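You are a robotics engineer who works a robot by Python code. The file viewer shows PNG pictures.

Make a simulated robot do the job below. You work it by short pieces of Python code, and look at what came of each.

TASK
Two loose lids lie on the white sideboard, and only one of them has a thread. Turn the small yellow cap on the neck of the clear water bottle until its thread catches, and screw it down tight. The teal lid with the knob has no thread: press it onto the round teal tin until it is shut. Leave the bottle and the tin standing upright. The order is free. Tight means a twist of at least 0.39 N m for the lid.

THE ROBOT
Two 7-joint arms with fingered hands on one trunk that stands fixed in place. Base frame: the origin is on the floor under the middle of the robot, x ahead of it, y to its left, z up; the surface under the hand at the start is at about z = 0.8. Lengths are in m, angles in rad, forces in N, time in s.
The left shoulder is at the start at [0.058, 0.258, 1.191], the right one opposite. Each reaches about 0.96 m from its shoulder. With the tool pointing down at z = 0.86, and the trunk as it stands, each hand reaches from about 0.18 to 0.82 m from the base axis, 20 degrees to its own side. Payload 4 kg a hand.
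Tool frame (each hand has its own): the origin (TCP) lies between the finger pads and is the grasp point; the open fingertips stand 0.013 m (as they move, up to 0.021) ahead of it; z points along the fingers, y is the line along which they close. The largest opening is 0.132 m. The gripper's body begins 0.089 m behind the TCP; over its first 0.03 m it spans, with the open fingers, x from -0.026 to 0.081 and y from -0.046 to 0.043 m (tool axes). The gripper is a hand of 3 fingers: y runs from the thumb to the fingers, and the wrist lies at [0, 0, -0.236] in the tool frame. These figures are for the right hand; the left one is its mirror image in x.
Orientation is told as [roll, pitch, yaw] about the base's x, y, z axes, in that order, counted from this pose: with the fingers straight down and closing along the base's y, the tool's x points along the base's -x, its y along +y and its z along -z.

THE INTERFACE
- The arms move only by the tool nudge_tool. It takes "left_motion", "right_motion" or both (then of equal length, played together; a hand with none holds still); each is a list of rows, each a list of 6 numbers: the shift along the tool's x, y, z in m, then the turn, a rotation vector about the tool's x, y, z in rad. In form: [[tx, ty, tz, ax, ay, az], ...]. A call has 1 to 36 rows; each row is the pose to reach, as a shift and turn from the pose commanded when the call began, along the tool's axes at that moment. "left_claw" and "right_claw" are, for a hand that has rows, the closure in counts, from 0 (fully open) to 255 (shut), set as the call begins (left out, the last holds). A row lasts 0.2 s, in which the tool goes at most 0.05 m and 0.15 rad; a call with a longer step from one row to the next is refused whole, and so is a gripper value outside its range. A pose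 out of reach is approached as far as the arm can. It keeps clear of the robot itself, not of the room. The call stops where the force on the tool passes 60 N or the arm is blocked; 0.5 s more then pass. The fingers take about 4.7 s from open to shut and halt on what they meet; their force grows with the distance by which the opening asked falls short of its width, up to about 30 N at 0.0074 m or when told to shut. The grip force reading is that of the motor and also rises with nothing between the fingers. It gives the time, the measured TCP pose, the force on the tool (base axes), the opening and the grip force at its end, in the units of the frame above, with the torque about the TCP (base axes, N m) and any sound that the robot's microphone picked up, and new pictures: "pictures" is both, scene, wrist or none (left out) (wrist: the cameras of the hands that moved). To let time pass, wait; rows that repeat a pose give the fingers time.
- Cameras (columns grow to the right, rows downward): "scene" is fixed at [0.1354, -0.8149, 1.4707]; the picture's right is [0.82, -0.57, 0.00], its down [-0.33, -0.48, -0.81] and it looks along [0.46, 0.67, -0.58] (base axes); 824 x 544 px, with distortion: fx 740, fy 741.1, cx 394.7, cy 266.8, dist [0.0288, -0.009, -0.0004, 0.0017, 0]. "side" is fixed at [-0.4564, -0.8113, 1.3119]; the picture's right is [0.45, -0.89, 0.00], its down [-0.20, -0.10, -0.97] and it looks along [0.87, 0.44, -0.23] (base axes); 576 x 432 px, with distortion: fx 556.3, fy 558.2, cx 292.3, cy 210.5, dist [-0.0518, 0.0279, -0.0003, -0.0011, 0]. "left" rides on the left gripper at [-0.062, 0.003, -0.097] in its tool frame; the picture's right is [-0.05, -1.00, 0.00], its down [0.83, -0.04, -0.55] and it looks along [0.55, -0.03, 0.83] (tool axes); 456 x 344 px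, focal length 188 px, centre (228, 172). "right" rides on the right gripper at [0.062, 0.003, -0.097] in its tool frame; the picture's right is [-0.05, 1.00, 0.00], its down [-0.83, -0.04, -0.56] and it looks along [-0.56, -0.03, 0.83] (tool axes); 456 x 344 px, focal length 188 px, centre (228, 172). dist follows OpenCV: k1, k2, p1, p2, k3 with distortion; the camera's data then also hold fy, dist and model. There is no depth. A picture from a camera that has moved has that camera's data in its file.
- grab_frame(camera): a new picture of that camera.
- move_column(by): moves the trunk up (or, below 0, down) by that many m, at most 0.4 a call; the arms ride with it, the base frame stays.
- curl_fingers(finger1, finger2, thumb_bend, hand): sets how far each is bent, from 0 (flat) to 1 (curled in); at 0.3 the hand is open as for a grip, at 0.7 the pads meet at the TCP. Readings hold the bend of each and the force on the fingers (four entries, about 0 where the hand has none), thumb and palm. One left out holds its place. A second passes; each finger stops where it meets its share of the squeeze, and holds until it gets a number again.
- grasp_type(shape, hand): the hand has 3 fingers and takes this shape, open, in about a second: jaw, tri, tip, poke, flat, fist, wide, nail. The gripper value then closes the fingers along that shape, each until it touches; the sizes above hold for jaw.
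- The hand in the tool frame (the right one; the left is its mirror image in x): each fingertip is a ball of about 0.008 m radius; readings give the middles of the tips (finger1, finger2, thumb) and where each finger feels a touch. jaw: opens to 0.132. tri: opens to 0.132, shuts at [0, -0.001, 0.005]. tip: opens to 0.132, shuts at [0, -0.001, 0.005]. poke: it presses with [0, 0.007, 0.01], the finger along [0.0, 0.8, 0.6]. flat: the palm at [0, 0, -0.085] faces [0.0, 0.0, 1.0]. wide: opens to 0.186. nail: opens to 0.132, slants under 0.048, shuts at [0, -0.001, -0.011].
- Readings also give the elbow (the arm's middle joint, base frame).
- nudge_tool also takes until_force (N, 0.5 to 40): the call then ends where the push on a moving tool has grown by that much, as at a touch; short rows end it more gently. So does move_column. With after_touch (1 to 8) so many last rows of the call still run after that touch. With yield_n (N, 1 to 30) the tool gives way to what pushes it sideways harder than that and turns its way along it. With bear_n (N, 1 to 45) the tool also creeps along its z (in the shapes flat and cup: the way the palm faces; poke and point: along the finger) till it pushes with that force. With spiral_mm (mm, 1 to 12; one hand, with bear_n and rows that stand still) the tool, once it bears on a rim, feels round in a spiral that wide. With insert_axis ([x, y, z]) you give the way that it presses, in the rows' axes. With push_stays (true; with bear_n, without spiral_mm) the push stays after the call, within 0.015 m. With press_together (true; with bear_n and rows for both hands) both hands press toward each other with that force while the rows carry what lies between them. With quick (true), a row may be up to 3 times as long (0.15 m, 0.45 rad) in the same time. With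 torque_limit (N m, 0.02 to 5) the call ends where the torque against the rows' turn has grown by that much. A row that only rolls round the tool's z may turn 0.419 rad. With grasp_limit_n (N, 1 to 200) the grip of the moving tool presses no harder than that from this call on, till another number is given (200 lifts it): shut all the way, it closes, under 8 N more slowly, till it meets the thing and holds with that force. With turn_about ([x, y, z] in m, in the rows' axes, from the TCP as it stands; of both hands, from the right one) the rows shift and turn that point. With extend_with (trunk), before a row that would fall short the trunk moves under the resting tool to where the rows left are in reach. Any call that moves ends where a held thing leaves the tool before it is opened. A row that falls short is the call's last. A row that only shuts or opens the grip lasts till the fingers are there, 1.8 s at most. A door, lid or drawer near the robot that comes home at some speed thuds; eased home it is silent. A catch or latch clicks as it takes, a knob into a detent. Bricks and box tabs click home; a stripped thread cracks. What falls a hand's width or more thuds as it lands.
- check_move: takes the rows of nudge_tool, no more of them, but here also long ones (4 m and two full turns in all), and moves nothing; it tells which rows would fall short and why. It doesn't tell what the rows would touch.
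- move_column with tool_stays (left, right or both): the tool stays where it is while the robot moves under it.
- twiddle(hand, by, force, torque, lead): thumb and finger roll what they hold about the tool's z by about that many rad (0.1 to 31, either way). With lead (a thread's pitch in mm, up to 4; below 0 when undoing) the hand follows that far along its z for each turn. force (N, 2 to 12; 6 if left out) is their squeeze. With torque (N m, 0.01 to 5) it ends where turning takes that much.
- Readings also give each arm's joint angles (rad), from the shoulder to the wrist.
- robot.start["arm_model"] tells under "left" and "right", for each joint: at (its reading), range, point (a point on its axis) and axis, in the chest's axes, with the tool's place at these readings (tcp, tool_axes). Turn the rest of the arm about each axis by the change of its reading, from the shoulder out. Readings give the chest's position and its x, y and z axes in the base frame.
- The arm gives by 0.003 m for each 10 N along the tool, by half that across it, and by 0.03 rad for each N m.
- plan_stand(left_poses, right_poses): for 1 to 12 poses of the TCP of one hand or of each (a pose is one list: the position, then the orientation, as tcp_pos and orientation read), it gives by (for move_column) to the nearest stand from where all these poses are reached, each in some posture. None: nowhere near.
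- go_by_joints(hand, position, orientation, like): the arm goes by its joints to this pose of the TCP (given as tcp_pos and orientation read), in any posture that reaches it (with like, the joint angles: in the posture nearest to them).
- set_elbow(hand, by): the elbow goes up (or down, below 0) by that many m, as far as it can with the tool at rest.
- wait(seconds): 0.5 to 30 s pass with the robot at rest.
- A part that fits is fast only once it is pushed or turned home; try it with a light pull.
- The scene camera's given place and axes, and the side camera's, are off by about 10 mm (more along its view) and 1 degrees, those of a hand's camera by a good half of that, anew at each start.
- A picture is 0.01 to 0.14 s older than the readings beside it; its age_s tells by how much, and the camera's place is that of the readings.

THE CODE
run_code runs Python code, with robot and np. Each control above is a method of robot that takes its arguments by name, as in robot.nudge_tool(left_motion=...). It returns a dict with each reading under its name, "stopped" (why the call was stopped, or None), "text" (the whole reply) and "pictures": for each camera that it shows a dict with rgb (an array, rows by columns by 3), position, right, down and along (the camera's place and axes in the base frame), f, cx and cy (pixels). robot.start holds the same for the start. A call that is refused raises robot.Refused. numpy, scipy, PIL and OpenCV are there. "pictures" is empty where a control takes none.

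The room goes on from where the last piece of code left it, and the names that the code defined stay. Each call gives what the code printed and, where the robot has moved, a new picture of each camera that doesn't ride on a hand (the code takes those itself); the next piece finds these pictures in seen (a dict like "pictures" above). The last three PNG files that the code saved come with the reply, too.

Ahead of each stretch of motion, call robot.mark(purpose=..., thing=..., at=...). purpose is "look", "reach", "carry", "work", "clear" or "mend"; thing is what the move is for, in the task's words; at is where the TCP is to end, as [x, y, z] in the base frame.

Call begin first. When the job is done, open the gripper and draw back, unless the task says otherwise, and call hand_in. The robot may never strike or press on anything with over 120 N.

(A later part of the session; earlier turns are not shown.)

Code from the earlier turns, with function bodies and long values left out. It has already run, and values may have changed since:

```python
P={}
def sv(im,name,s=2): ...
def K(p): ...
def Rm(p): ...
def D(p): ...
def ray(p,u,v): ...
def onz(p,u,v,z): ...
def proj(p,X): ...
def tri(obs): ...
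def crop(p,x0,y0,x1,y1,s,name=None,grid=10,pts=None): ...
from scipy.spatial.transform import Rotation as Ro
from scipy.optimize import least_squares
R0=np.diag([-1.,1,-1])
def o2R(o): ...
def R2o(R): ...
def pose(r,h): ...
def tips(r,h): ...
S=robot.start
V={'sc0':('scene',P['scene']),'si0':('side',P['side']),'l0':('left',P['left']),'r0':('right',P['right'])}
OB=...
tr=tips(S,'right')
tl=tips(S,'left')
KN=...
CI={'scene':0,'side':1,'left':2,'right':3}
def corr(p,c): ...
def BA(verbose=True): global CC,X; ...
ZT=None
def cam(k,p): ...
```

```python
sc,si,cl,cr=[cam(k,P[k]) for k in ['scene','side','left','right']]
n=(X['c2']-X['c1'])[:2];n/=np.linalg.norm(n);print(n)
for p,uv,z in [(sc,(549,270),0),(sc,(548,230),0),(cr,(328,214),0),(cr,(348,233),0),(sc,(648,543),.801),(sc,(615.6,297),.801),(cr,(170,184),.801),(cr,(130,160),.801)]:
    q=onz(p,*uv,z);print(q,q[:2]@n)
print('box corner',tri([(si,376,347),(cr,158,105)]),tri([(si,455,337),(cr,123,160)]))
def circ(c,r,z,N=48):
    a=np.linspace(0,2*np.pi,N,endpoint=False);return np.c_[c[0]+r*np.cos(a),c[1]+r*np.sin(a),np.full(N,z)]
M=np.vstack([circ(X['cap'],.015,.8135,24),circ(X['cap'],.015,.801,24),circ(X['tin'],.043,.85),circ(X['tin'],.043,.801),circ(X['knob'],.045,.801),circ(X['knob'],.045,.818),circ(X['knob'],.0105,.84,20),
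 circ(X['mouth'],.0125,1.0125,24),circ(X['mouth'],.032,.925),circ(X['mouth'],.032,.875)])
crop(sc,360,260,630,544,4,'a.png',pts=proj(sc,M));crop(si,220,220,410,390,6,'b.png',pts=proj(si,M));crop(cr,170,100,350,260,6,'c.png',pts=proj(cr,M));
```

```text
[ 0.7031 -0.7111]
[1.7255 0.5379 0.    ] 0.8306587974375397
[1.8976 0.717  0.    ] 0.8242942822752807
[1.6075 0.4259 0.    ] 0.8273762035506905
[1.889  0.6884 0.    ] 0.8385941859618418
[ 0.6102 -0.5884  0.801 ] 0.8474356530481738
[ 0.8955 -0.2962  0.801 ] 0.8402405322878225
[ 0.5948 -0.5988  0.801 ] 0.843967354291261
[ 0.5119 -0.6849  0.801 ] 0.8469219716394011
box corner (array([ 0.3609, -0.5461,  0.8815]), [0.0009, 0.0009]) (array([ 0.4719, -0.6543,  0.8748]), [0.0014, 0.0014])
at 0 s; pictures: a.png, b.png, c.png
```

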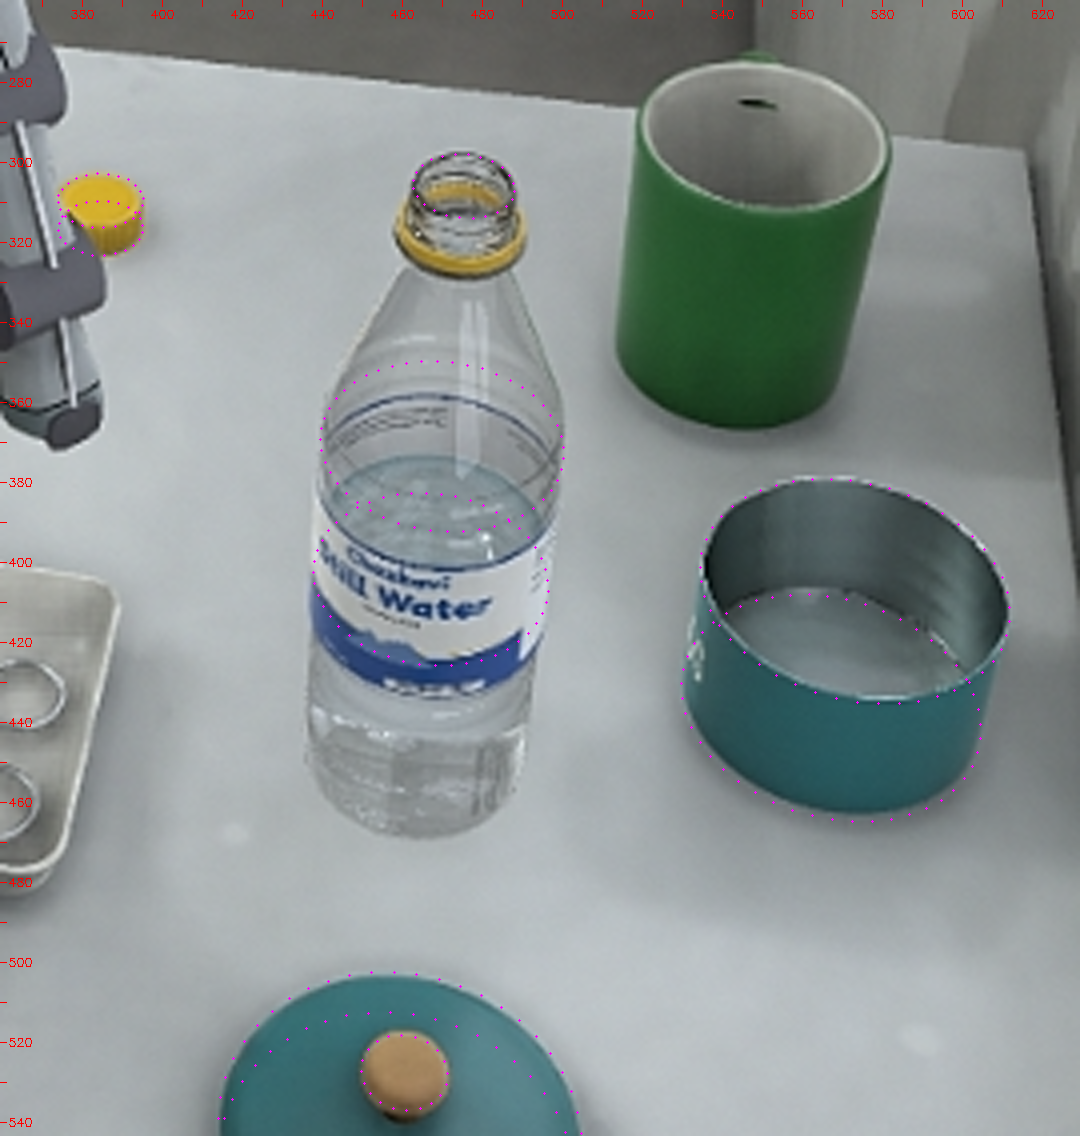

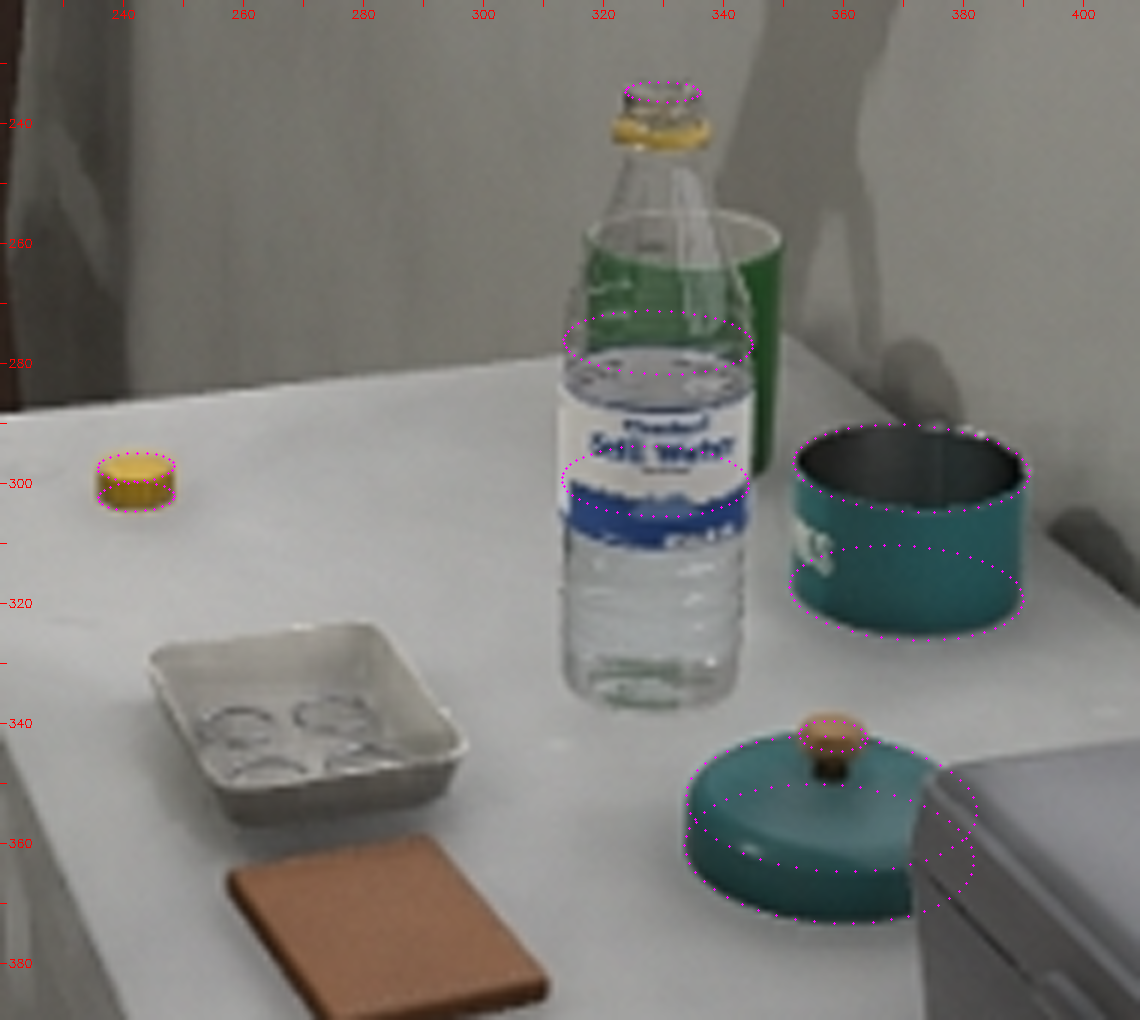

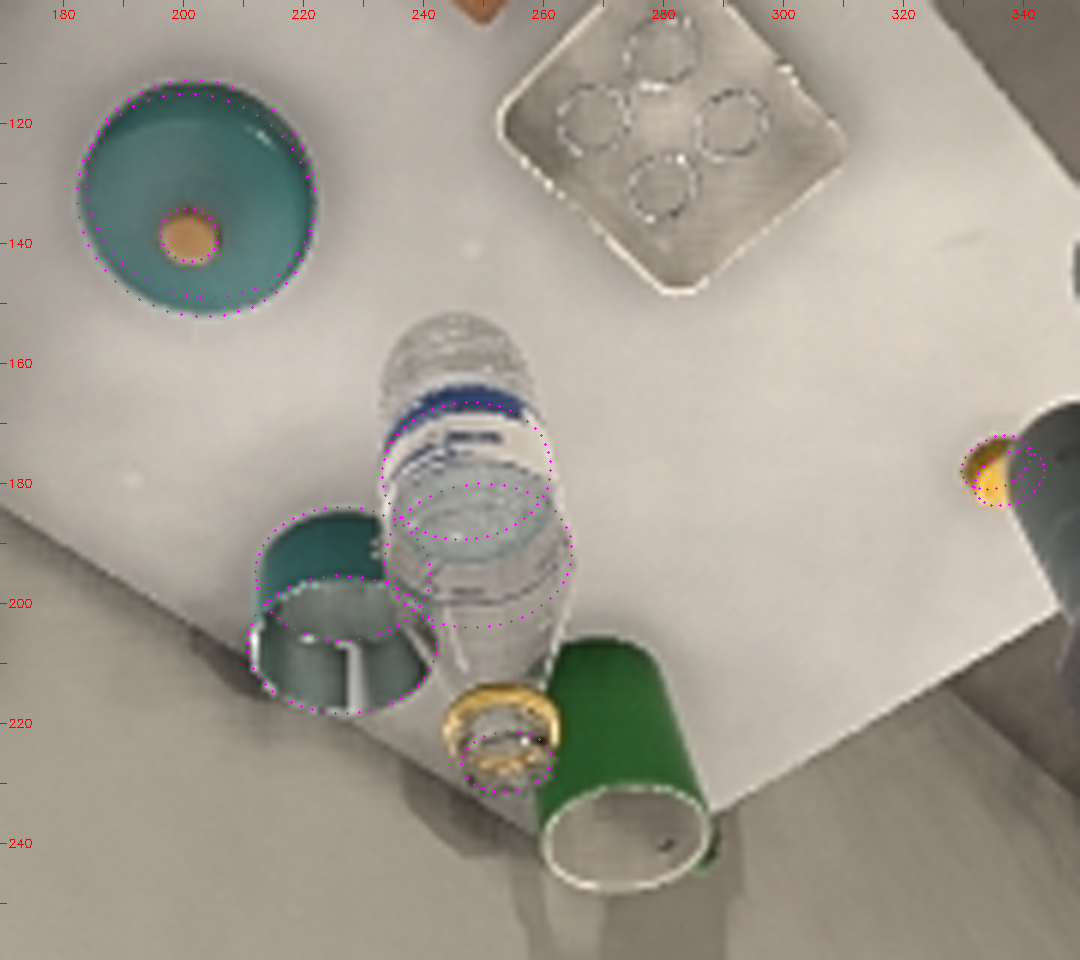

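```python
crop(P['side'],180,0,420,150,4,'a.png');crop(P['scene'],150,0,480,230,3,'b.png');
AM=S['arm_model']
def FK(h,q,r):
    m=AM[h];Rc=np.array(r['chest axes']).T;pc=np.array(r['chest position'])
    R=np.eye(3);t=np.zeros(3);pts=[];ax=[]
    for i in range(7):
        a=np.array(m['axis'][i]);a=a/np.linalg.norm(a);p=np.array(m['point'][i])
        pts.append(pc+Rc@(R@p+t));ax.append(Rc@R@a)
        Ri=Ro.from_rotvec(a*(q[i]-m['at'][i])).as_matrix()
        t=t+R@(p-Ri@p);R=R@Ri
    return pc+Rc@(R@np.array(m['tcp'])+t),Rc@R@np.array(m['tool_axes']).T,np.array(pts),np.array(ax)
for h in ['right','left']:
    p,R,pts,ax=FK(h,S[h+'_joint angles'],S);print(p,'\n',R,'\n',pts,'\n',ax)
print('disc',tri([(sc,405,3),(si,367.5,38)]))
print('shadow tip',tri([(si,496,313),(cr,167,203)]))
crop(P['right'],0,140,340,344,3,'c.png');
```

```text
[ 0.3364 -0.4181  1.1378] 
 [[-1.      0.0009  0.0012]
 [ 0.0009  1.     -0.0006]
 [-0.0012 -0.0007 -1.    ]] 
 [[ 0.0586 -0.1853  1.1911]
 [ 0.0586 -0.2588  1.1911]
 [ 0.0235 -0.3248  1.2604]
 [-0.0288 -0.4882  1.4278]
 [ 0.0936 -0.5018  1.4251]
 [ 0.336  -0.418   1.3742]
 [ 0.336  -0.4181  1.3192]] 
 [[-0.0002 -1.      0.    ]
 [-0.8925  0.0003 -0.451 ]
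 [-0.3439 -0.647   0.6806]
 [ 0.0931  0.6977  0.7102]
 [ 0.9767  0.0745 -0.2011]
 [-0.0763  0.9971 -0.0008]
 [ 0.0012 -0.0006 -1.    ]]
[ 0.5625 -0.0189  1.1339] 
 [[-0.9999 -0.0008  0.002 ]
 [-0.0008  1.     -0.0001]
 [-0.002  -0.0001 -1.    ]] 
 [[ 0.0587  0.184   1.1911]
 [ 0.0587  0.2575  1.1911]
 [ 0.1588  0.2757  1.1929]
 [ 0.3976  0.2902  1.2109]
 [ 0.4508  0.1914  1.262 ]
 [ 0.5622 -0.0189  1.3703]
 [ 0.5622 -0.0189  1.3153]] 
 [[-0.0002 -1.      0.    ]
 [-0.0191 -0.0001  0.9998]
 [-0.9837 -0.1788 -0.0187]
 [ 0.0931 -0.4171 -0.904 ]
 [-0.1881  0.8843 -0.4275]
 [-0.9779 -0.2088 -0.0019]
 [-0.002   0.0001  1.    ]]
disc (array([ 0.3456, -0.521 ,  1.371 ]), [0.0013, 0.0013])
shadow tip (array([ 0.6995, -0.666 ,  0.8082]), [0.0445, 0.0445])
at 0 s; pictures: a.png, b.png, c.png
```

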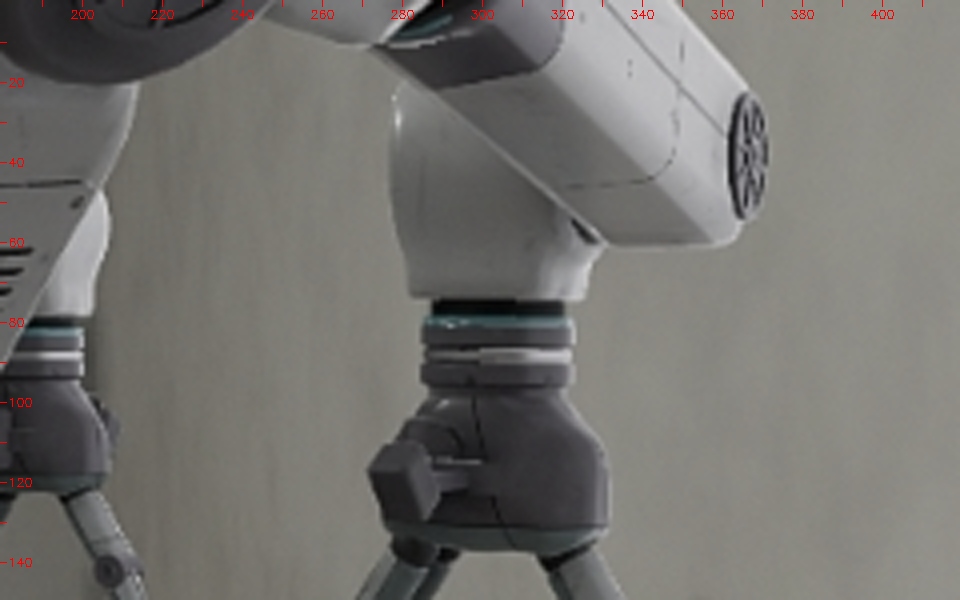

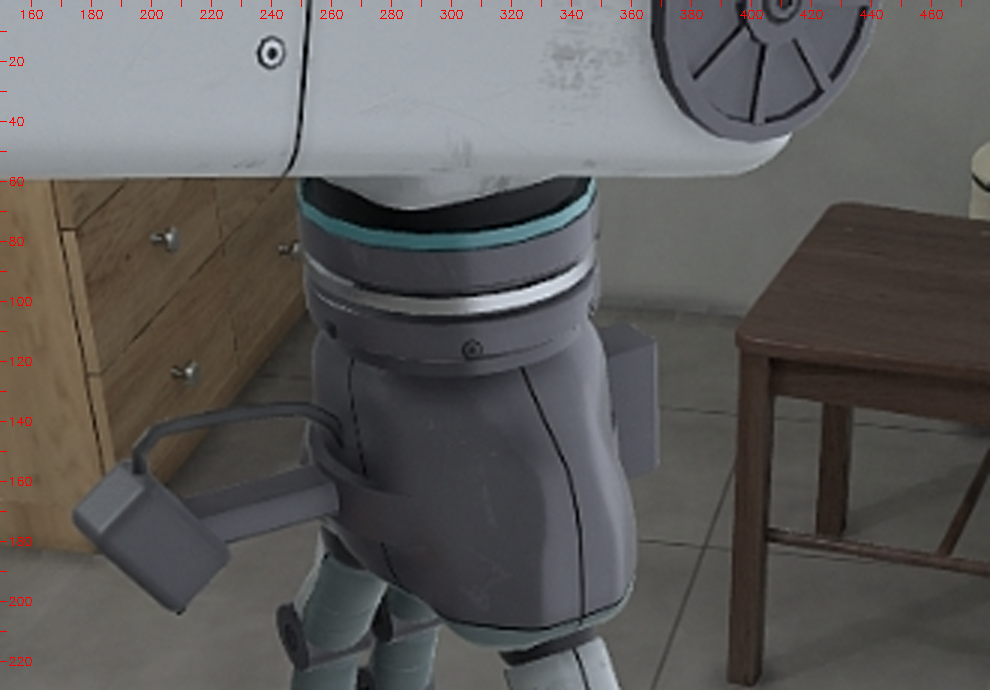

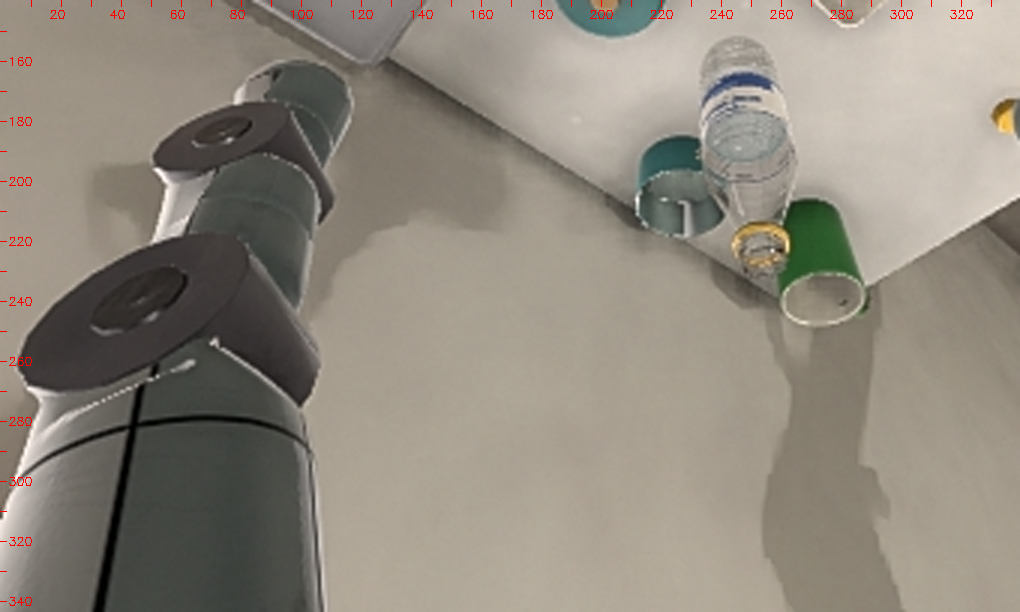

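```python
crop(P['scene'],570,50,824,420,3,'a.png');crop(P['side'],320,100,576,340,4,'b.png');
q,e=tri([(sc,670.5,69),(si,358,150)]);print(q,e,q[:2]@n)
def IK(h,p,R,q0,r,extra=None,w0=0.01):
    lo,hi=np.array(AM[h]['range']).T
    def f(q):
        pp,RR,pts,ax=FK(h,q,r)
        e=[(pp-p)*10,Ro.from_matrix(RR@R.T).as_rotvec()*3,(q-q0)*w0]
        if extra: e.append(extra(q,pts,ax))
        return np.concatenate(e)
    s=least_squares(f,np.clip(q0,lo+1e-3,hi-1e-3),bounds=(lo,hi));return s.x,np.linalg.norm(s.fun[:6])
n3=np.r_[n,0];t3=np.array([-n[1],n[0],0])
def wallext(q,r):
    pp,RR,pts,ax=FK('right',q,r);a=-ax[5];c=a@n3;s=np.sqrt(1-c*c)
    return pts[5]@n3+max(.103*c+.025*s,.095*c+.037*s,-.04*c+.04*s)
q0=np.array(S['right_joint angles'])
for tilt in [0,10,15,20]:
    R=Ro.from_rotvec(-t3*np.radians(tilt)).as_matrix()@o2R([0,0,-0.79])
    for ez in [1.0,1.05,1.1,1.15,1.2,1.25,1.3,1.35]:
        q,e=IK('right',np.array([.646,-.441,.878]),R,q0,S,lambda q,pts,ax:[(pts[3][2]-ez)*1])
        print(tilt,ez,q.round(2),round(e,3),FK('right',q,S)[2][3].round(2),'ext',round(wallext(q,S),3),R[:,2].round(2))
```

```text
[ 0.892  -0.3058  1.1445] [0.0049, 0.0049] 0.8445934476537739
0 1.0 [-1.15  2.29  0.82  1.07 -1.13  1.2   2.42] 0.005 [ 0.3  -0.5   1.24] ext 0.863 [ 0.  0. -1.]
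0 1.05 [-1.15  2.29  0.82  1.07 -1.13  1.2   2.42] 0.004 [ 0.3  -0.5   1.24] ext 0.863 [ 0.  0. -1.]
0 1.1 [-1.15  2.29  0.82  1.07 -1.13  1.2   2.42] 0.003 [ 0.3  -0.5   1.24] ext 0.863 [ 0.  0. -1.]
0 1.15 [-1.15  2.29  0.82  1.07 -1.13  1.2   2.42] 0.002 [ 0.3  -0.5   1.24] ext 0.863 [ 0.  0. -1.]
0 1.2 [-1.15  2.29  0.82  1.07 -1.13  1.2   2.42] 0.001 [ 0.3  -0.5   1.24] ext 0.864 [ 0.  0. -1.]
0 1.25 [-1.08  2.33  0.66  1.08 -1.01  1.15  2.39] 0.0 [ 0.3  -0.49  1.25] ext 0.863 [ 0.  0. -1.]
0 1.3 [-0.92  2.53  0.19  1.14 -0.56  0.98  2.24] 0.0 [ 0.32 -0.45  1.3 ] ext 0.856 [ 0.  0. -1.]
0 1.35 [-0.9   2.57  0.12  1.15 -0.48  0.95  2.2 ] 0.005 [ 0.32 -0.44  1.31] ext 0.853 [ 0.  0. -1.]
10 1.0 [-1.15  2.21  0.93  1.24 -1.42  1.14  2.62] 0.006 [ 0.28 -0.52  1.23] ext 0.827 [ 0.12 -0.12 -0.98]
10 1.05 [-1.15  2.21  0.93  1.23 -1.42  1.14  2.62] 0.005 [ 0.28 -0.52  1.23] ext 0.827 [ 0.12 -0.12 -0.98]
10 1.1 [-1.15  2.21  0.93  1.23 -1.42  1.15  2.62] 0.003 [ 0.28 -0.52  1.23] ext 0.828 [ 0.12 -0.12 -0.98]
10 1.15 [-1.15  2.21  0.93  1.23 -1.42  1.15  2.62] 0.002 [ 0.28 -0.52  1.23] ext 0.828 [ 0.12 -0.12 -0.98]
10 1.2 [-1.15  2.21  0.93  1.23 -1.42  1.15  2.62] 0.001 [ 0.28 -0.52  1.23] ext 0.828 [ 0.12 -0.12 -0.98]
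10 1.25 [-1.06  2.26  0.77  1.24 -1.32  1.08  2.61] 0.0 [ 0.28 -0.51  1.25] ext 0.827 [ 0.12 -0.12 -0.98]
10 1.3 [-0.89  2.43  0.36  1.26 -0.98  0.9   2.52] 0.0 [ 0.3  -0.47  1.3 ] ext 0.825 [ 0.12 -0.12 -0.98]
10 1.35 [-0.82  2.57  0.12  1.3  -0.71  0.78  2.41] 0.002 [ 0.31 -0.44  1.33] ext 0.821 [ 0.12 -0.12 -0.98]
15 1.0 [-1.15  2.19  0.96  1.31 -1.56  1.13  2.72] 0.006 [ 0.27 -0.52  1.23] ext 0.809 [ 0.18 -0.18 -0.97]
15 1.05 [-1.15  2.19  0.96  1.31 -1.56  1.13  2.72] 0.005 [ 0.27 -0.52  1.23] ext 0.809 [ 0.18 -0.18 -0.97]
15 1.1 [-1.15  2.19  0.96  1.31 -1.56  1.13  2.72] 0.003 [ 0.27 -0.52  1.23] ext 0.809 [ 0.18 -0.18 -0.97]
15 1.15 [-1.15  2.19  0.96  1.31 -1.56  1.13  2.72] 0.002 [ 0.27 -0.52  1.23] ext 0.809 [ 0.18 -0.18 -0.97]
15 1.2 [-1.15  2.19  0.96  1.31 -1.56  1.13  2.72] 0.001 [ 0.27 -0.52  1.23] ext 0.809 [ 0.18 -0.18 -0.97]
15 1.25 [-1.06  2.24  0.8   1.31 -1.46  1.06  2.72] 0.0 [ 0.28 -0.51  1.25] ext 0.809 [ 0.18 -0.18 -0.97]
15 1.3 [-0.88  2.4   0.41  1.32 -1.17  0.87  2.66] 0.0 [ 0.29 -0.48  1.3 ] ext 0.808 [ 0.18 -0.18 -0.97]
15 1.35 [-0.79  2.57  0.14  1.35 -0.87  0.72  2.55] 0.002 [ 0.31 -0.44  1.34] ext 0.805 [ 0.18 -0.18 -0.97]
20 1.0 [-1.15  2.17  0.98  1.38 -1.69  1.12  2.82] 0.006 [ 0.27 -0.52  1.23] ext 0.79 [ 0.24 -0.24 -0.94]
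20 1.05 [-1.15  2.17  0.98  1.38 -1.69  1.12  2.82] 0.005 [ 0.27 -0.52  1.23] ext 0.79 [ 0.24 -0.24 -0.94]
20 1.1 [-1.15  2.17  0.98  1.38 -1.69  1.12  2.82] 0.003 [ 0.27 -0.52  1.23] ext 0.79 [ 0.24 -0.24 -0.94]
20 1.15 [-1.15  2.17  0.98  1.38 -1.69  1.12  2.82] 0.002 [ 0.27 -0.52  1.23] ext 0.79 [ 0.24 -0.24 -0.94]
20 1.2 [-1.15  2.17  0.98  1.38 -1.69  1.12  2.82] 0.001 [ 0.27 -0.52  1.23] ext 0.79 [ 0.24 -0.24 -0.94]
20 1.25 [-1.05  2.22  0.82  1.38 -1.6   1.05  2.83] 0.0 [ 0.27 -0.52  1.25] ext 0.79 [ 0.24 -0.24 -0.94]
20 1.3 [-0.87  2.38  0.45  1.38 -1.35  0.86  2.81] 0.0 [ 0.29 -0.48  1.3 ] ext 0.79 [ 0.24 -0.24 -0.94]
20 1.35 [-0.78  2.57  0.16  1.4  -1.05  0.68  2.72] 0.001 [ 0.31 -0.44  1.34] ext 0.788 [ 0.24 -0.24 -0.94]
at 0 s; pictures: a.png, b.png
```

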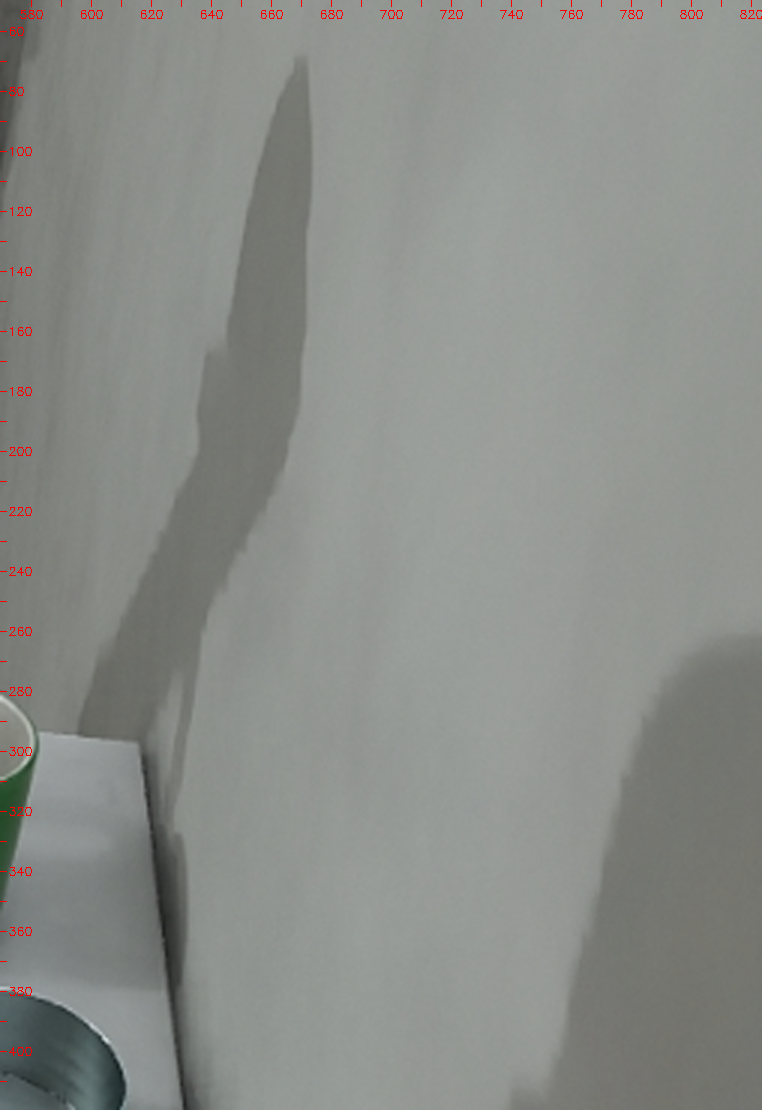

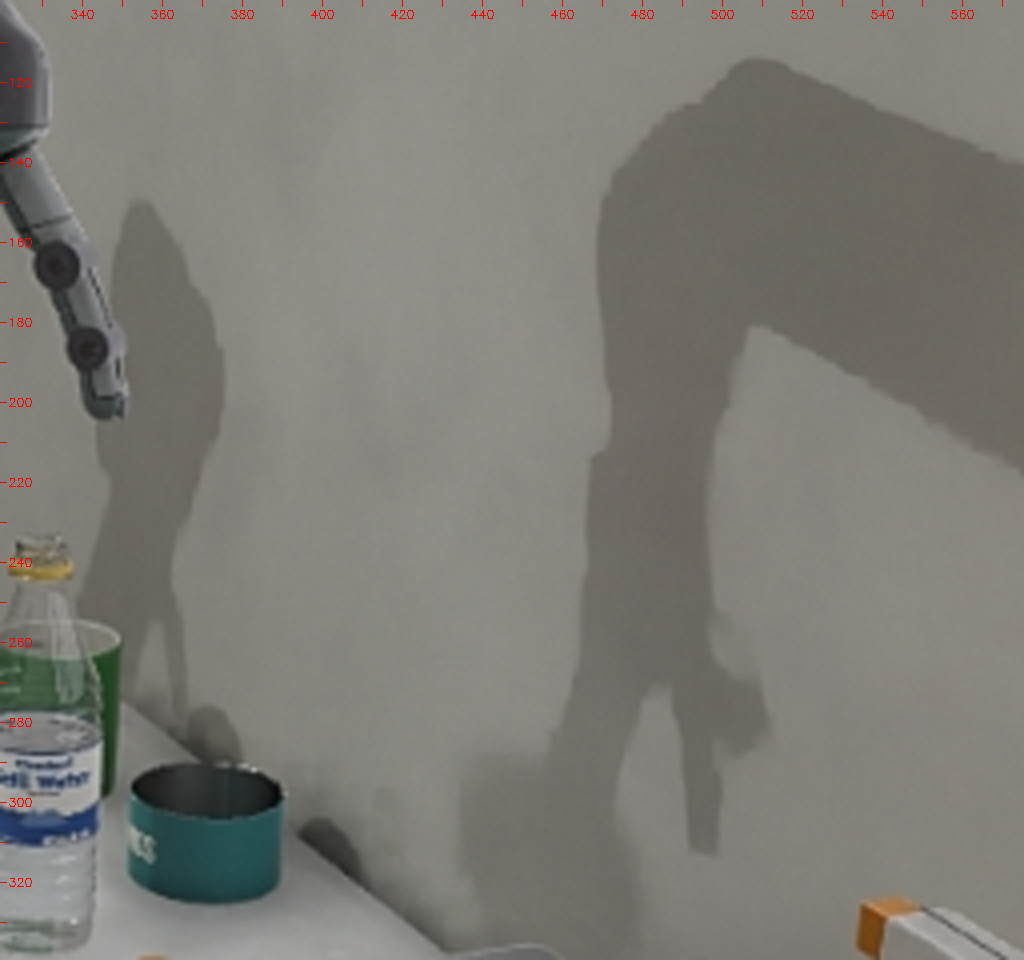

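```python
LAST=dict(S)
def show(r,hs=('right',)):
    print('t',r['time'],'stopped:',r['stopped'])
    for h in hs:
        for k in ['tcp_pos','orientation','ft_force','moment','gripper_width','grip_force','bend','finger forces','fingertips','joint angles','elbow']:
            print(' ',h,k,r.get(h+'_'+k))
    ex={k:v for k,v in r.items() if k not in S}
    if ex: print(ex)
    print(' chest',r.get('chest position'))
def upd(r):
    global LAST; LAST=r; return r
def Rt(yaw,tilt): return Ro.from_rotvec(-t3*np.radians(tilt)).as_matrix()@o2R([0,0,yaw])
def ease(N,a=0.25):
    u=(np.arange(N)+.5)/N; v=np.minimum(1,np.minimum(u,1-u)/a); s=np.cumsum(v); return s/s[-1]
def torows(h,poses,base=None):
    p0,Rb=base if base else pose(LAST,h); rows=[]
    for p,R in poses: rows.append(np.r_[Rb.T@(np.array(p)-p0),Ro.from_matrix(Rb.T@R).as_rotvec()].tolist())
    ps=[(p0,Rb)]+list(poses)
    print('max step',max(np.linalg.norm(np.array(a[0])-b[0]) for a,b in zip(ps,ps[1:])).round(4),max(Ro.from_matrix(a[1].T@b[1]).magnitude() for a,b in zip(ps,ps[1:])))
    return rows
def bez(pts,s):
    pts=[np.array(p,float) for p in pts]
    while len(pts)>1: pts=[a*(1-s)+b*s for a,b in zip(pts,pts[1:])]
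    return pts[0]
def slerp(Ra,Rb,s): return Ra@Ro.from_rotvec(Ro.from_matrix(Ra.T@Rb).as_rotvec()*s).as_matrix()
def line(h,p,R=None,N=8,via=()):
    p0,Ra=pose(LAST,h); R=Ra if R is None else R
    return torows(h,[(bez([p0,*via,p],s),slerp(Ra,R,s)) for s in ease(N)])
YL=3.05;TL=10.5
RL=Rt(YL,TL)
pre=np.array([.446,-.4857,.848])-RL[:,2]*0.045
p0,_=pose(LAST,'right')
poses=[(bez([p0,[.42,-.47,1.06],pre],s),Rt(YL*s,TL*s)) for s in ease(26,.15)]
rows1=torows('right',poses)
print(robot.check_move(right_motion=rows1)['text'])
q=q0.copy()
for p,R in poses[::5]+[(np.array([.56,-.52,.92]),RL),(np.array([.646,-.441,.92]),RL),(np.array([.646,-.441,.88]),RL)]:
    q,e=IK('right',p,R,q,S);print(p,q.round(2),round(e,3),FK('right',q,S)[2][3].round(2),round(wallext(q,S),3))
print(robot.check_move(right_motion=rows1+torows('right',[(np.array([.446,-.4857,.848]),RL),(np.array([.56,-.52,.92]),RL),(np.array([.646,-.441,.92]),RL),(np.array([.646,-.441,.87]),RL)]))['text'])
```

```text
max step 0.0145 0.13824151295136566
every row is in reach
right fingertips at the last pose, as now bent (base frame): [[0.445, -0.553, 0.9], [0.421, -0.551, 0.896], [0.448, -0.405, 0.882]]
[ 0.3402 -0.4202  1.1339] [ 0.6   2.43 -0.41  2.11 -0.82  1.36  1.63] 0.0 [-0.02 -0.49  1.43] 0.634
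[ 0.3669 -0.4367  1.1043] [ 0.55  2.27 -0.38  2.06 -0.98  1.36  1.17] 0.0 [ 0.   -0.53  1.4 ] 0.659
[ 0.3953 -0.4541  1.0579] [ 0.48  2.11 -0.36  2.02 -1.17  1.34  0.55] 0.0 [ 0.03 -0.56  1.36] 0.684
[ 0.4175 -0.4673  1.0021] [ 0.4   1.98 -0.36  1.99 -1.35  1.29 -0.08] 0.0 [ 0.06 -0.58  1.32] 0.701
[ 0.4335 -0.4764  0.9368] [ 0.27  1.85 -0.33  1.97 -1.53  1.22 -0.71] 0.0 [ 0.08 -0.59  1.28] 0.71
[ 0.4402 -0.4799  0.8922] [ 0.18  1.75 -0.29  1.94 -1.67  1.19 -1.09] 0.0 [ 0.09 -0.59  1.24] 0.712
[ 0.56 -0.52  0.92] [ 0.81  1.19 -0.48  1.51 -2.03  1.66 -1.38] 0.0 [ 0.17 -0.57  1.1 ] 0.817
[ 0.646 -0.441  0.92 ] [ 1.08  0.87 -0.61  1.3  -2.24  1.74 -1.35] 0.0 [ 0.26 -0.51  1.07] 0.822
[ 0.646 -0.441  0.88 ] [ 1.02  0.86 -0.62  1.28 -2.25  1.67 -1.35] 0.0 [ 0.26 -0.5   1.06] 0.822
max step 0.3131 3.0492644501103263
every row is in reach
right fingertips at the last pose, as now bent (base frame): [[0.651, -0.515, 0.878], [0.627, -0.513, 0.875], [0.654, -0.366, 0.86]]
at 0 s; pictures: scene, side
```

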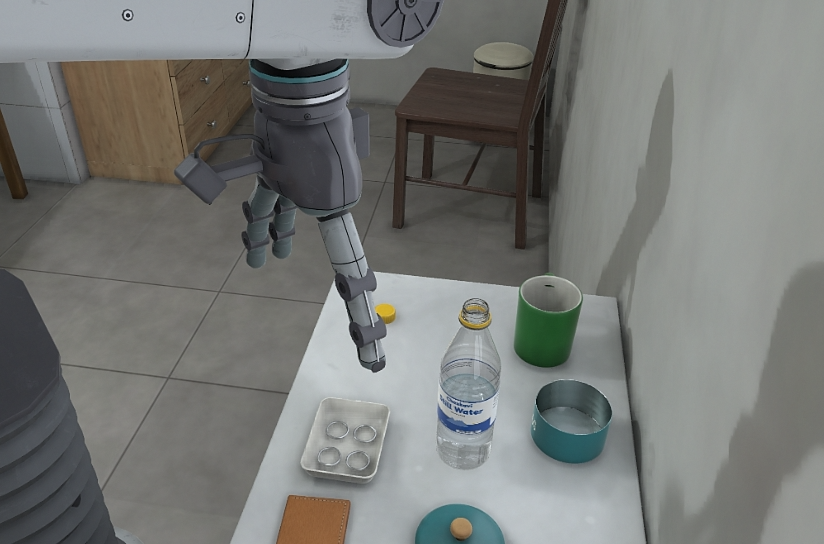

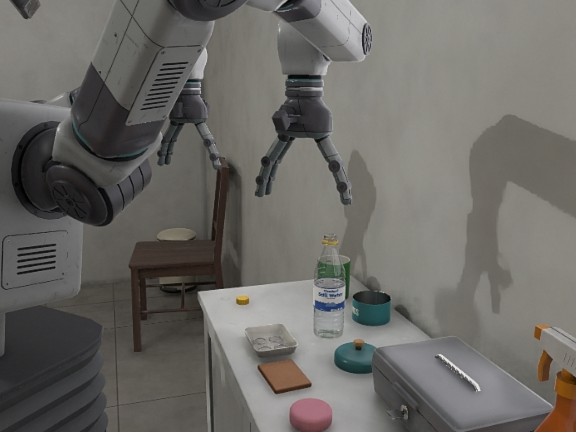

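```python
robot.mark(purpose='reach',thing='teal lid with the knob',at=[.446,-.486,.847])
r=upd(robot.nudge_tool(right_motion=rows1,right_claw=170));show(r)
def snap(tag,cams=('scene','side','right')):
    out={}
    for c in cams:
        p=robot.grab_frame(camera=c)['pictures'][c]; PIC[(tag,c)]=p; out[c]=cam(c,p)
    RD[tag]=LAST
    return out
PIC={};RD={}
C=snap(1)
tp=tips(r,'right');print(tp)
crop(C['right'],0,0,456,344,3,'a.png',pts=proj(C['right'],np.vstack([M,tp])))
crop(C['side'],300,260,410,390,8,'b.png',pts=proj(C['side'],tp));crop(C['scene'],380,400,560,544,6,'c.png',pts=proj(C['scene'],tp));
print(wallext(np.array(r['right_joint angles']),r))
```

```text
t 6.3 stopped: None
  right tcp_pos [0.4398, -0.4787, 0.8946]
  right orientation [0.12, 0.139, 3.059]
  right ft_force [-0.7, -0.1, -0.4]
  right moment [-0.01, 0.0, 0.01]
  right gripper_width 0.0436
  right grip_force 0.1
  right bend [0.57, 0.57, 0.57]
  right finger forces [0.0, 0.0, 0.0, 0.1, 0.0, 0.0]
  right fingertips [[0.0116, 0.0303, 0.005], [-0.0114, 0.0302, 0.0051], [0.0, -0.0313, 0.0043]]
  right joint angles [0.374, 1.716, -0.445, 1.965, -1.698, 1.241, -1.091]
  right elbow [0.0782, -0.595, 1.2313]
{"right joints allow a turn about the tool's z of": [4.014, -1.92]}
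 chest [0.0222, -0.0024, 1.196]
[[ 0.4489 -0.5102  0.8949]
 [ 0.4262 -0.5083  0.8916]
 [ 0.4434 -0.4483  0.8867]]
0.7059225120654186
at 6 s; pictures: scene, side, a.png, b.png, c.png
```

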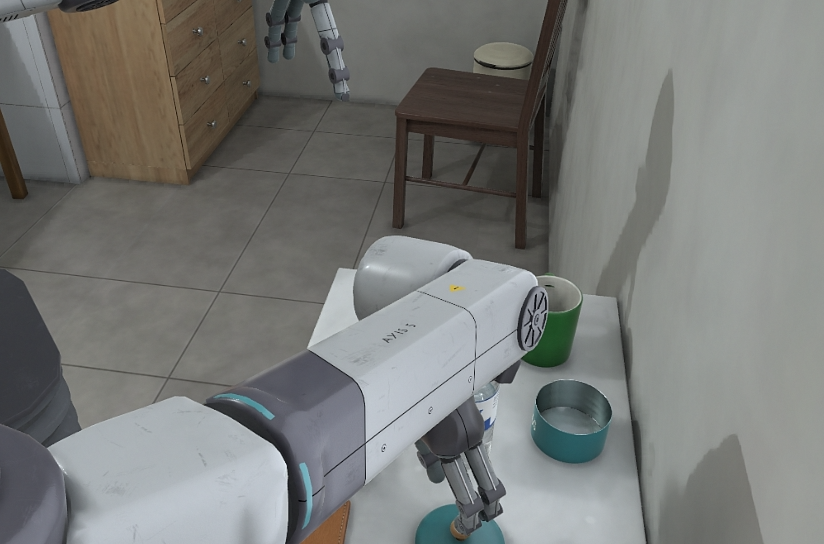

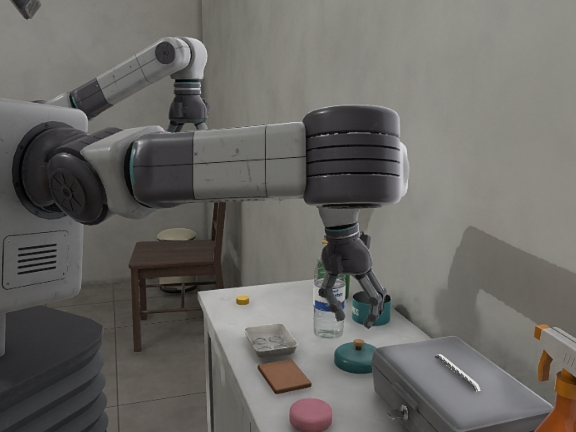

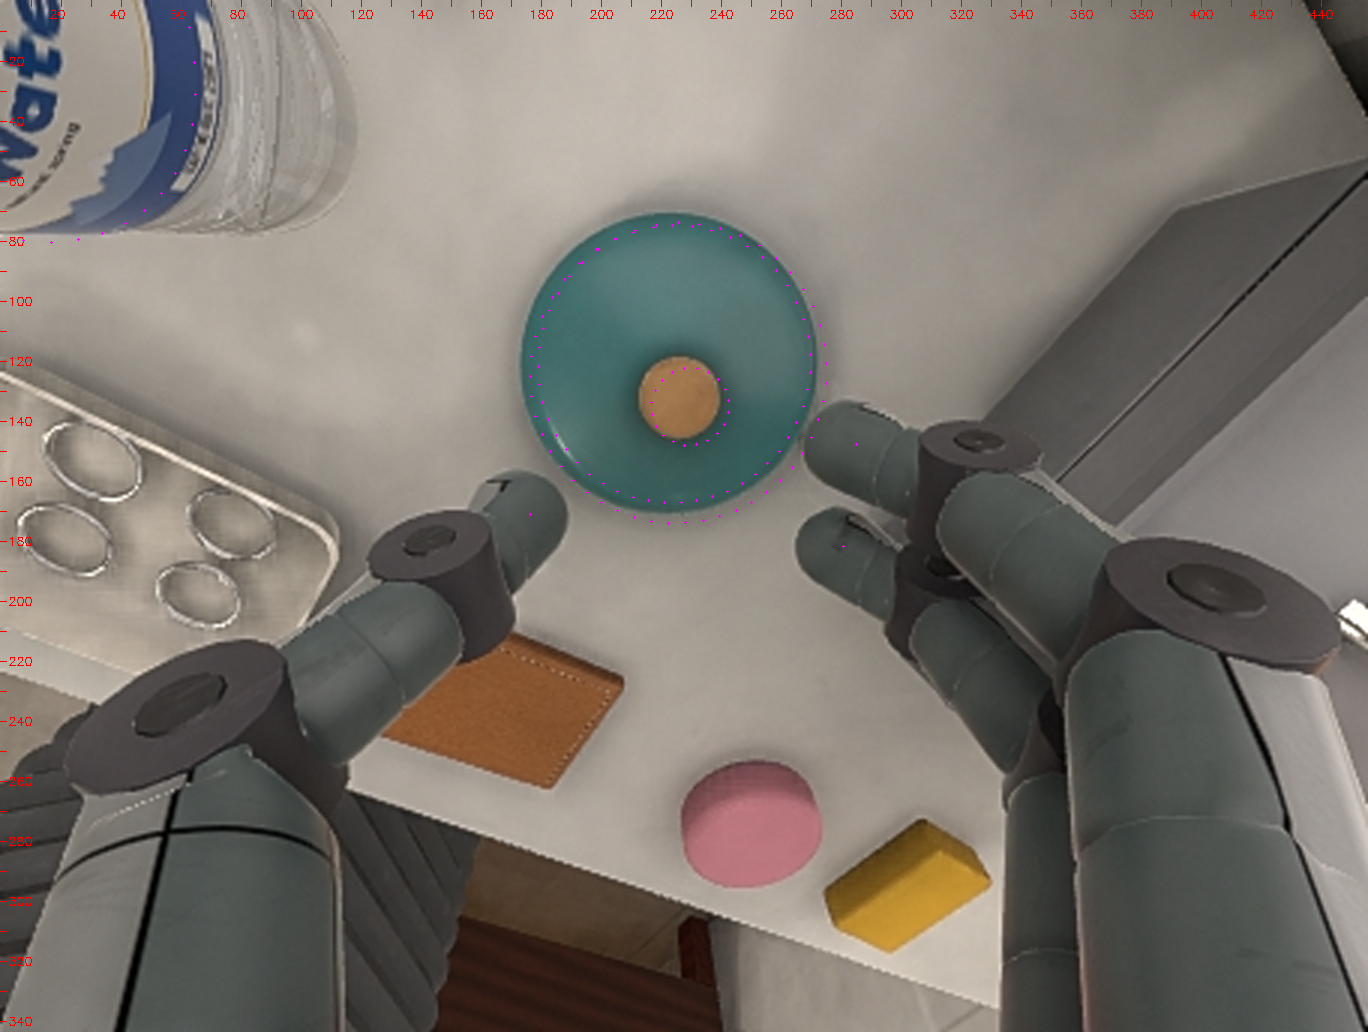

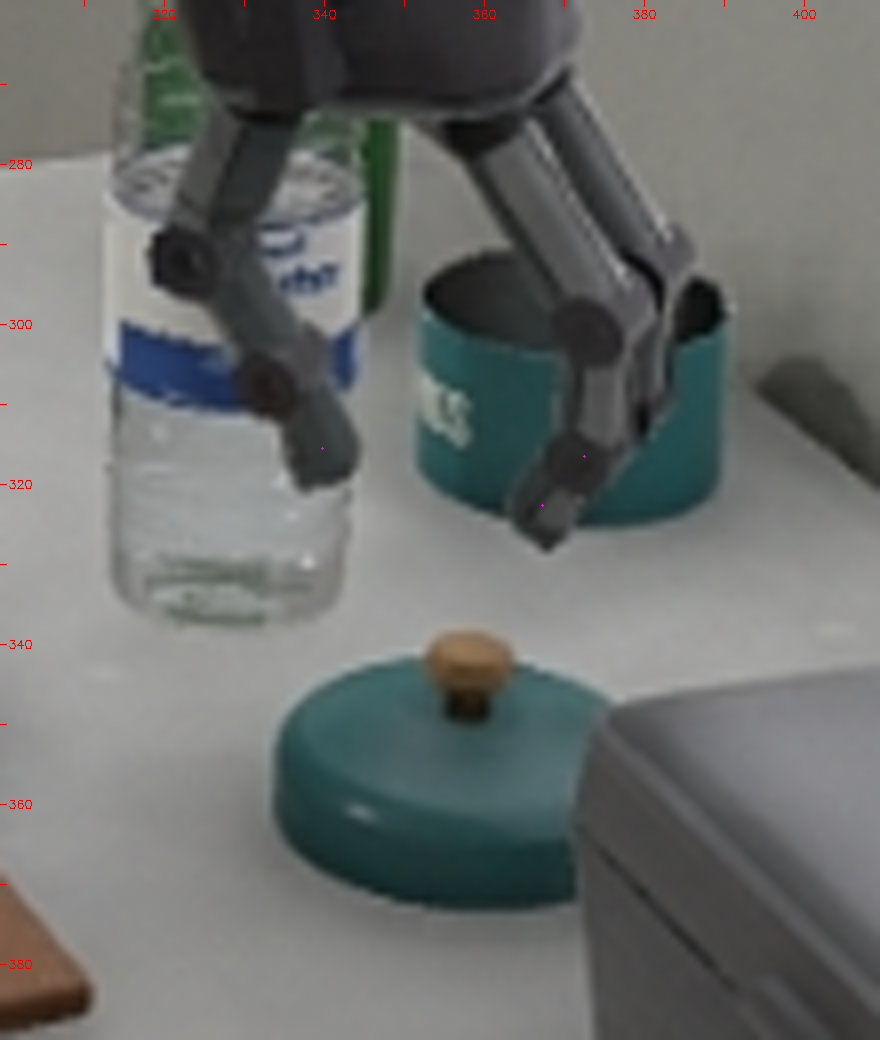

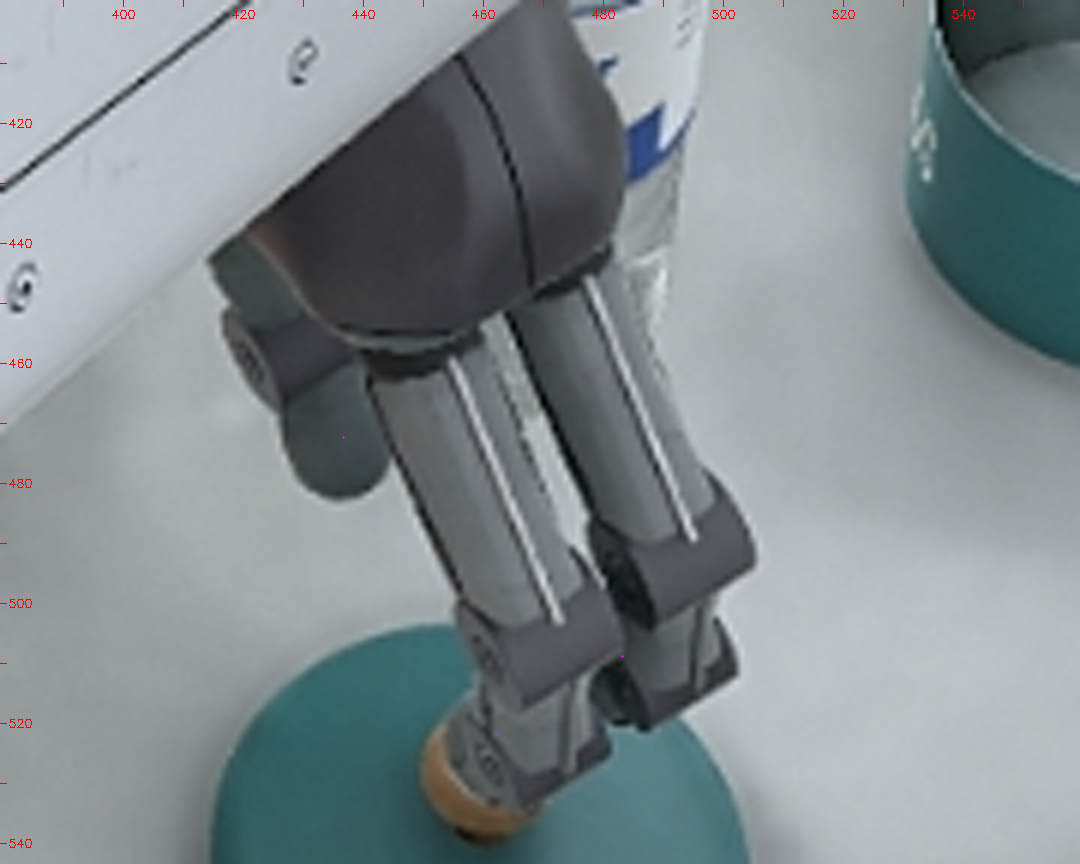

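```python
V['r1']=('right',PIC[(1,'right')])
for k,uv in dict(knob=(226,131.8),k1=(21.2,179.5),k2=(30.5,153.2),k3=(65.8,197.8),k4=(76.5,174.5),w3=(207.7,228.3),w4=(183.2,262.7),spot=(101.2,110.5)).items(): OB[k]['r1']=uv
KN+=[('r1',tp[0],(281.5,146.5),1),('r1',tp[1],(277.8,181.5),1),('r1',tp[2],(174.2,170.8),1),('si0',tp[2],(339.7,316),.7),('si0',tp[1],(367.3,323),.7),('sc0',tp[2],(435.7,473.3),1)]
BA()
C={c:cam(c,PIC[(1,c)]) for c in ['scene','side','right']}
crop(C['scene'],250,20,370,120,8,'a.png',pts=proj(C['scene'],tips(r,'left')));crop(C['scene'],310,240,380,300,8,'b.png',pts=proj(C['scene'],X['c1']));
```

```text
cap [ 0.5967 -0.1378  0.8122] {'sc0': (0.0, -0.1), 'si0': (0.2, 0.1), 'l0': (-0.1, 0.1)}
ring [ 0.5356 -0.3859  0.9995] {'sc0': (-0.1, 0.0), 'si0': (0.0, -0.3), 'r0': (-0.1, -0.2)}
mouth [ 0.5355 -0.3859  1.0122] {'sc0': (0.2, -0.0), 'si0': (-0.3, 0.1)}
knob [ 0.4484 -0.4846  0.8396] {'sc0': (-0.0, -0.2), 'si0': (0.1, 0.2), 'r0': (-0.1, -0.1), 'l0': (0.0, -0.1), 'r1': (0.0, 0.0)}
tin [ 0.6492 -0.44    0.8495] {'sc0': (-0.1, -0.0), 'si0': (-0.0, 0.2), 'r0': (-0.1, 0.3)}
mug [ 0.7313 -0.3136  0.8951] {'sc0': (-0.0, -0.0), 'si0': (0.1, 0.0), 'r0': (0.1, -0.0)}
w1 [ 0.338  -0.3315  0.8082] {'sc0': (0.6, -0.1), 'si0': (-0.2, 0.2), 'r0': (-0.0, -0.2), 'l0': (-0.1, 1.0)}
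w2 [ 0.3882 -0.3751  0.8083] {'sc0': (-0.1, -0.1), 'si0': (0.1, 0.2), 'r0': (-0.1, 0.1)}
w3 [ 0.3272 -0.4454  0.8082] {'si0': (0.1, -0.1), 'r0': (0.1, -0.2), 'r1': (-0.0, -0.1)}
w4 [ 0.2775 -0.402   0.8083] {'si0': (-0.0, -0.2), 'r0': (-0.3, -0.3), 'r1': (-0.2, -0.2)}
k1 [ 0.4292 -0.2816  0.8057] {'sc0': (-0.1, -0.0), 'si0': (-0.1, -0.1), 'r0': (-0.0, 0.3), 'l0': (-0.0, 0.0), 'r1': (0.1, -0.0)}
k2 [ 0.4526 -0.3051  0.8061] {'sc0': (-0.1, -0.0), 'si0': (-0.5, -0.5), 'r0': (-0.3, 0.1), 'r1': (0.1, -0.2)}
k3 [ 0.401  -0.3102  0.8062] {'sc0': (0.0, 0.1), 'r0': (0.0, 0.5), 'l0': (-0.2, -0.7), 'r1': (0.1, 0.4)}
k4 [ 0.4244 -0.333   0.8059] {'sc0': (-0.2, -0.0), 'r0': (0.2, 0.1), 'l0': (0.2, 0.2), 'r1': (0.1, -0.2)}
c1 [0.6063 0.0019 0.8001] {'si0': (-0.1, -0.0), 'l0': (0.1, -0.0)}
c2 [ 0.9012 -0.2934  0.8   ] {'sc0': (-0.0, 0.0), 'si0': (0.0, -0.2)}
spot [ 0.4773 -0.3781  0.8002] {'sc0': (0.4, 0.3), 'si0': (0.0, 0.1), 'r0': (-0.0, 0.2), 'l0': (-0.1, -0.2), 'r1': (-0.3, 0.4)}
spot2 [ 0.5854 -0.534   0.8003] {'sc0': (0.0, 0.1), 'si0': (-0.1, -0.0), 'r0': (0.2, 0.0)}
known sc0 [-1.4  0.2]
known sc0 [0.2 0.4]
known sc0 [-0.9 -3.4]
known si0 [-0.8  1.1]
known si0 [-0.1  0.5]
known si0 [ 0.7 -0.2]
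known si0 [ 0.3 -0. ]
known si0 [-0.1  0.2]
known si0 [0.2 0.1]
known r1 [1.1 0.2]
known r1 [ 0.6 -0.4]
known r1 [-0.9 -0.4]
known si0 [ 0.2 -0.1]
known si0 [0.2 0. ]
known sc0 [0.1 0.3]
[[-0.003  -0.0068  0.0064  0.0017 -0.0072  0.0026]
 [-0.0055  0.0069  0.0045 -0.005   0.0029  0.005 ]
 [-0.0081  0.0001  0.0033  0.0022  0.0054  0.0027]
 [ 0.0005 -0.0029  0.0125  0.0046  0.0064  0.0008]]
at 6 s; pictures: a.png, b.png
```

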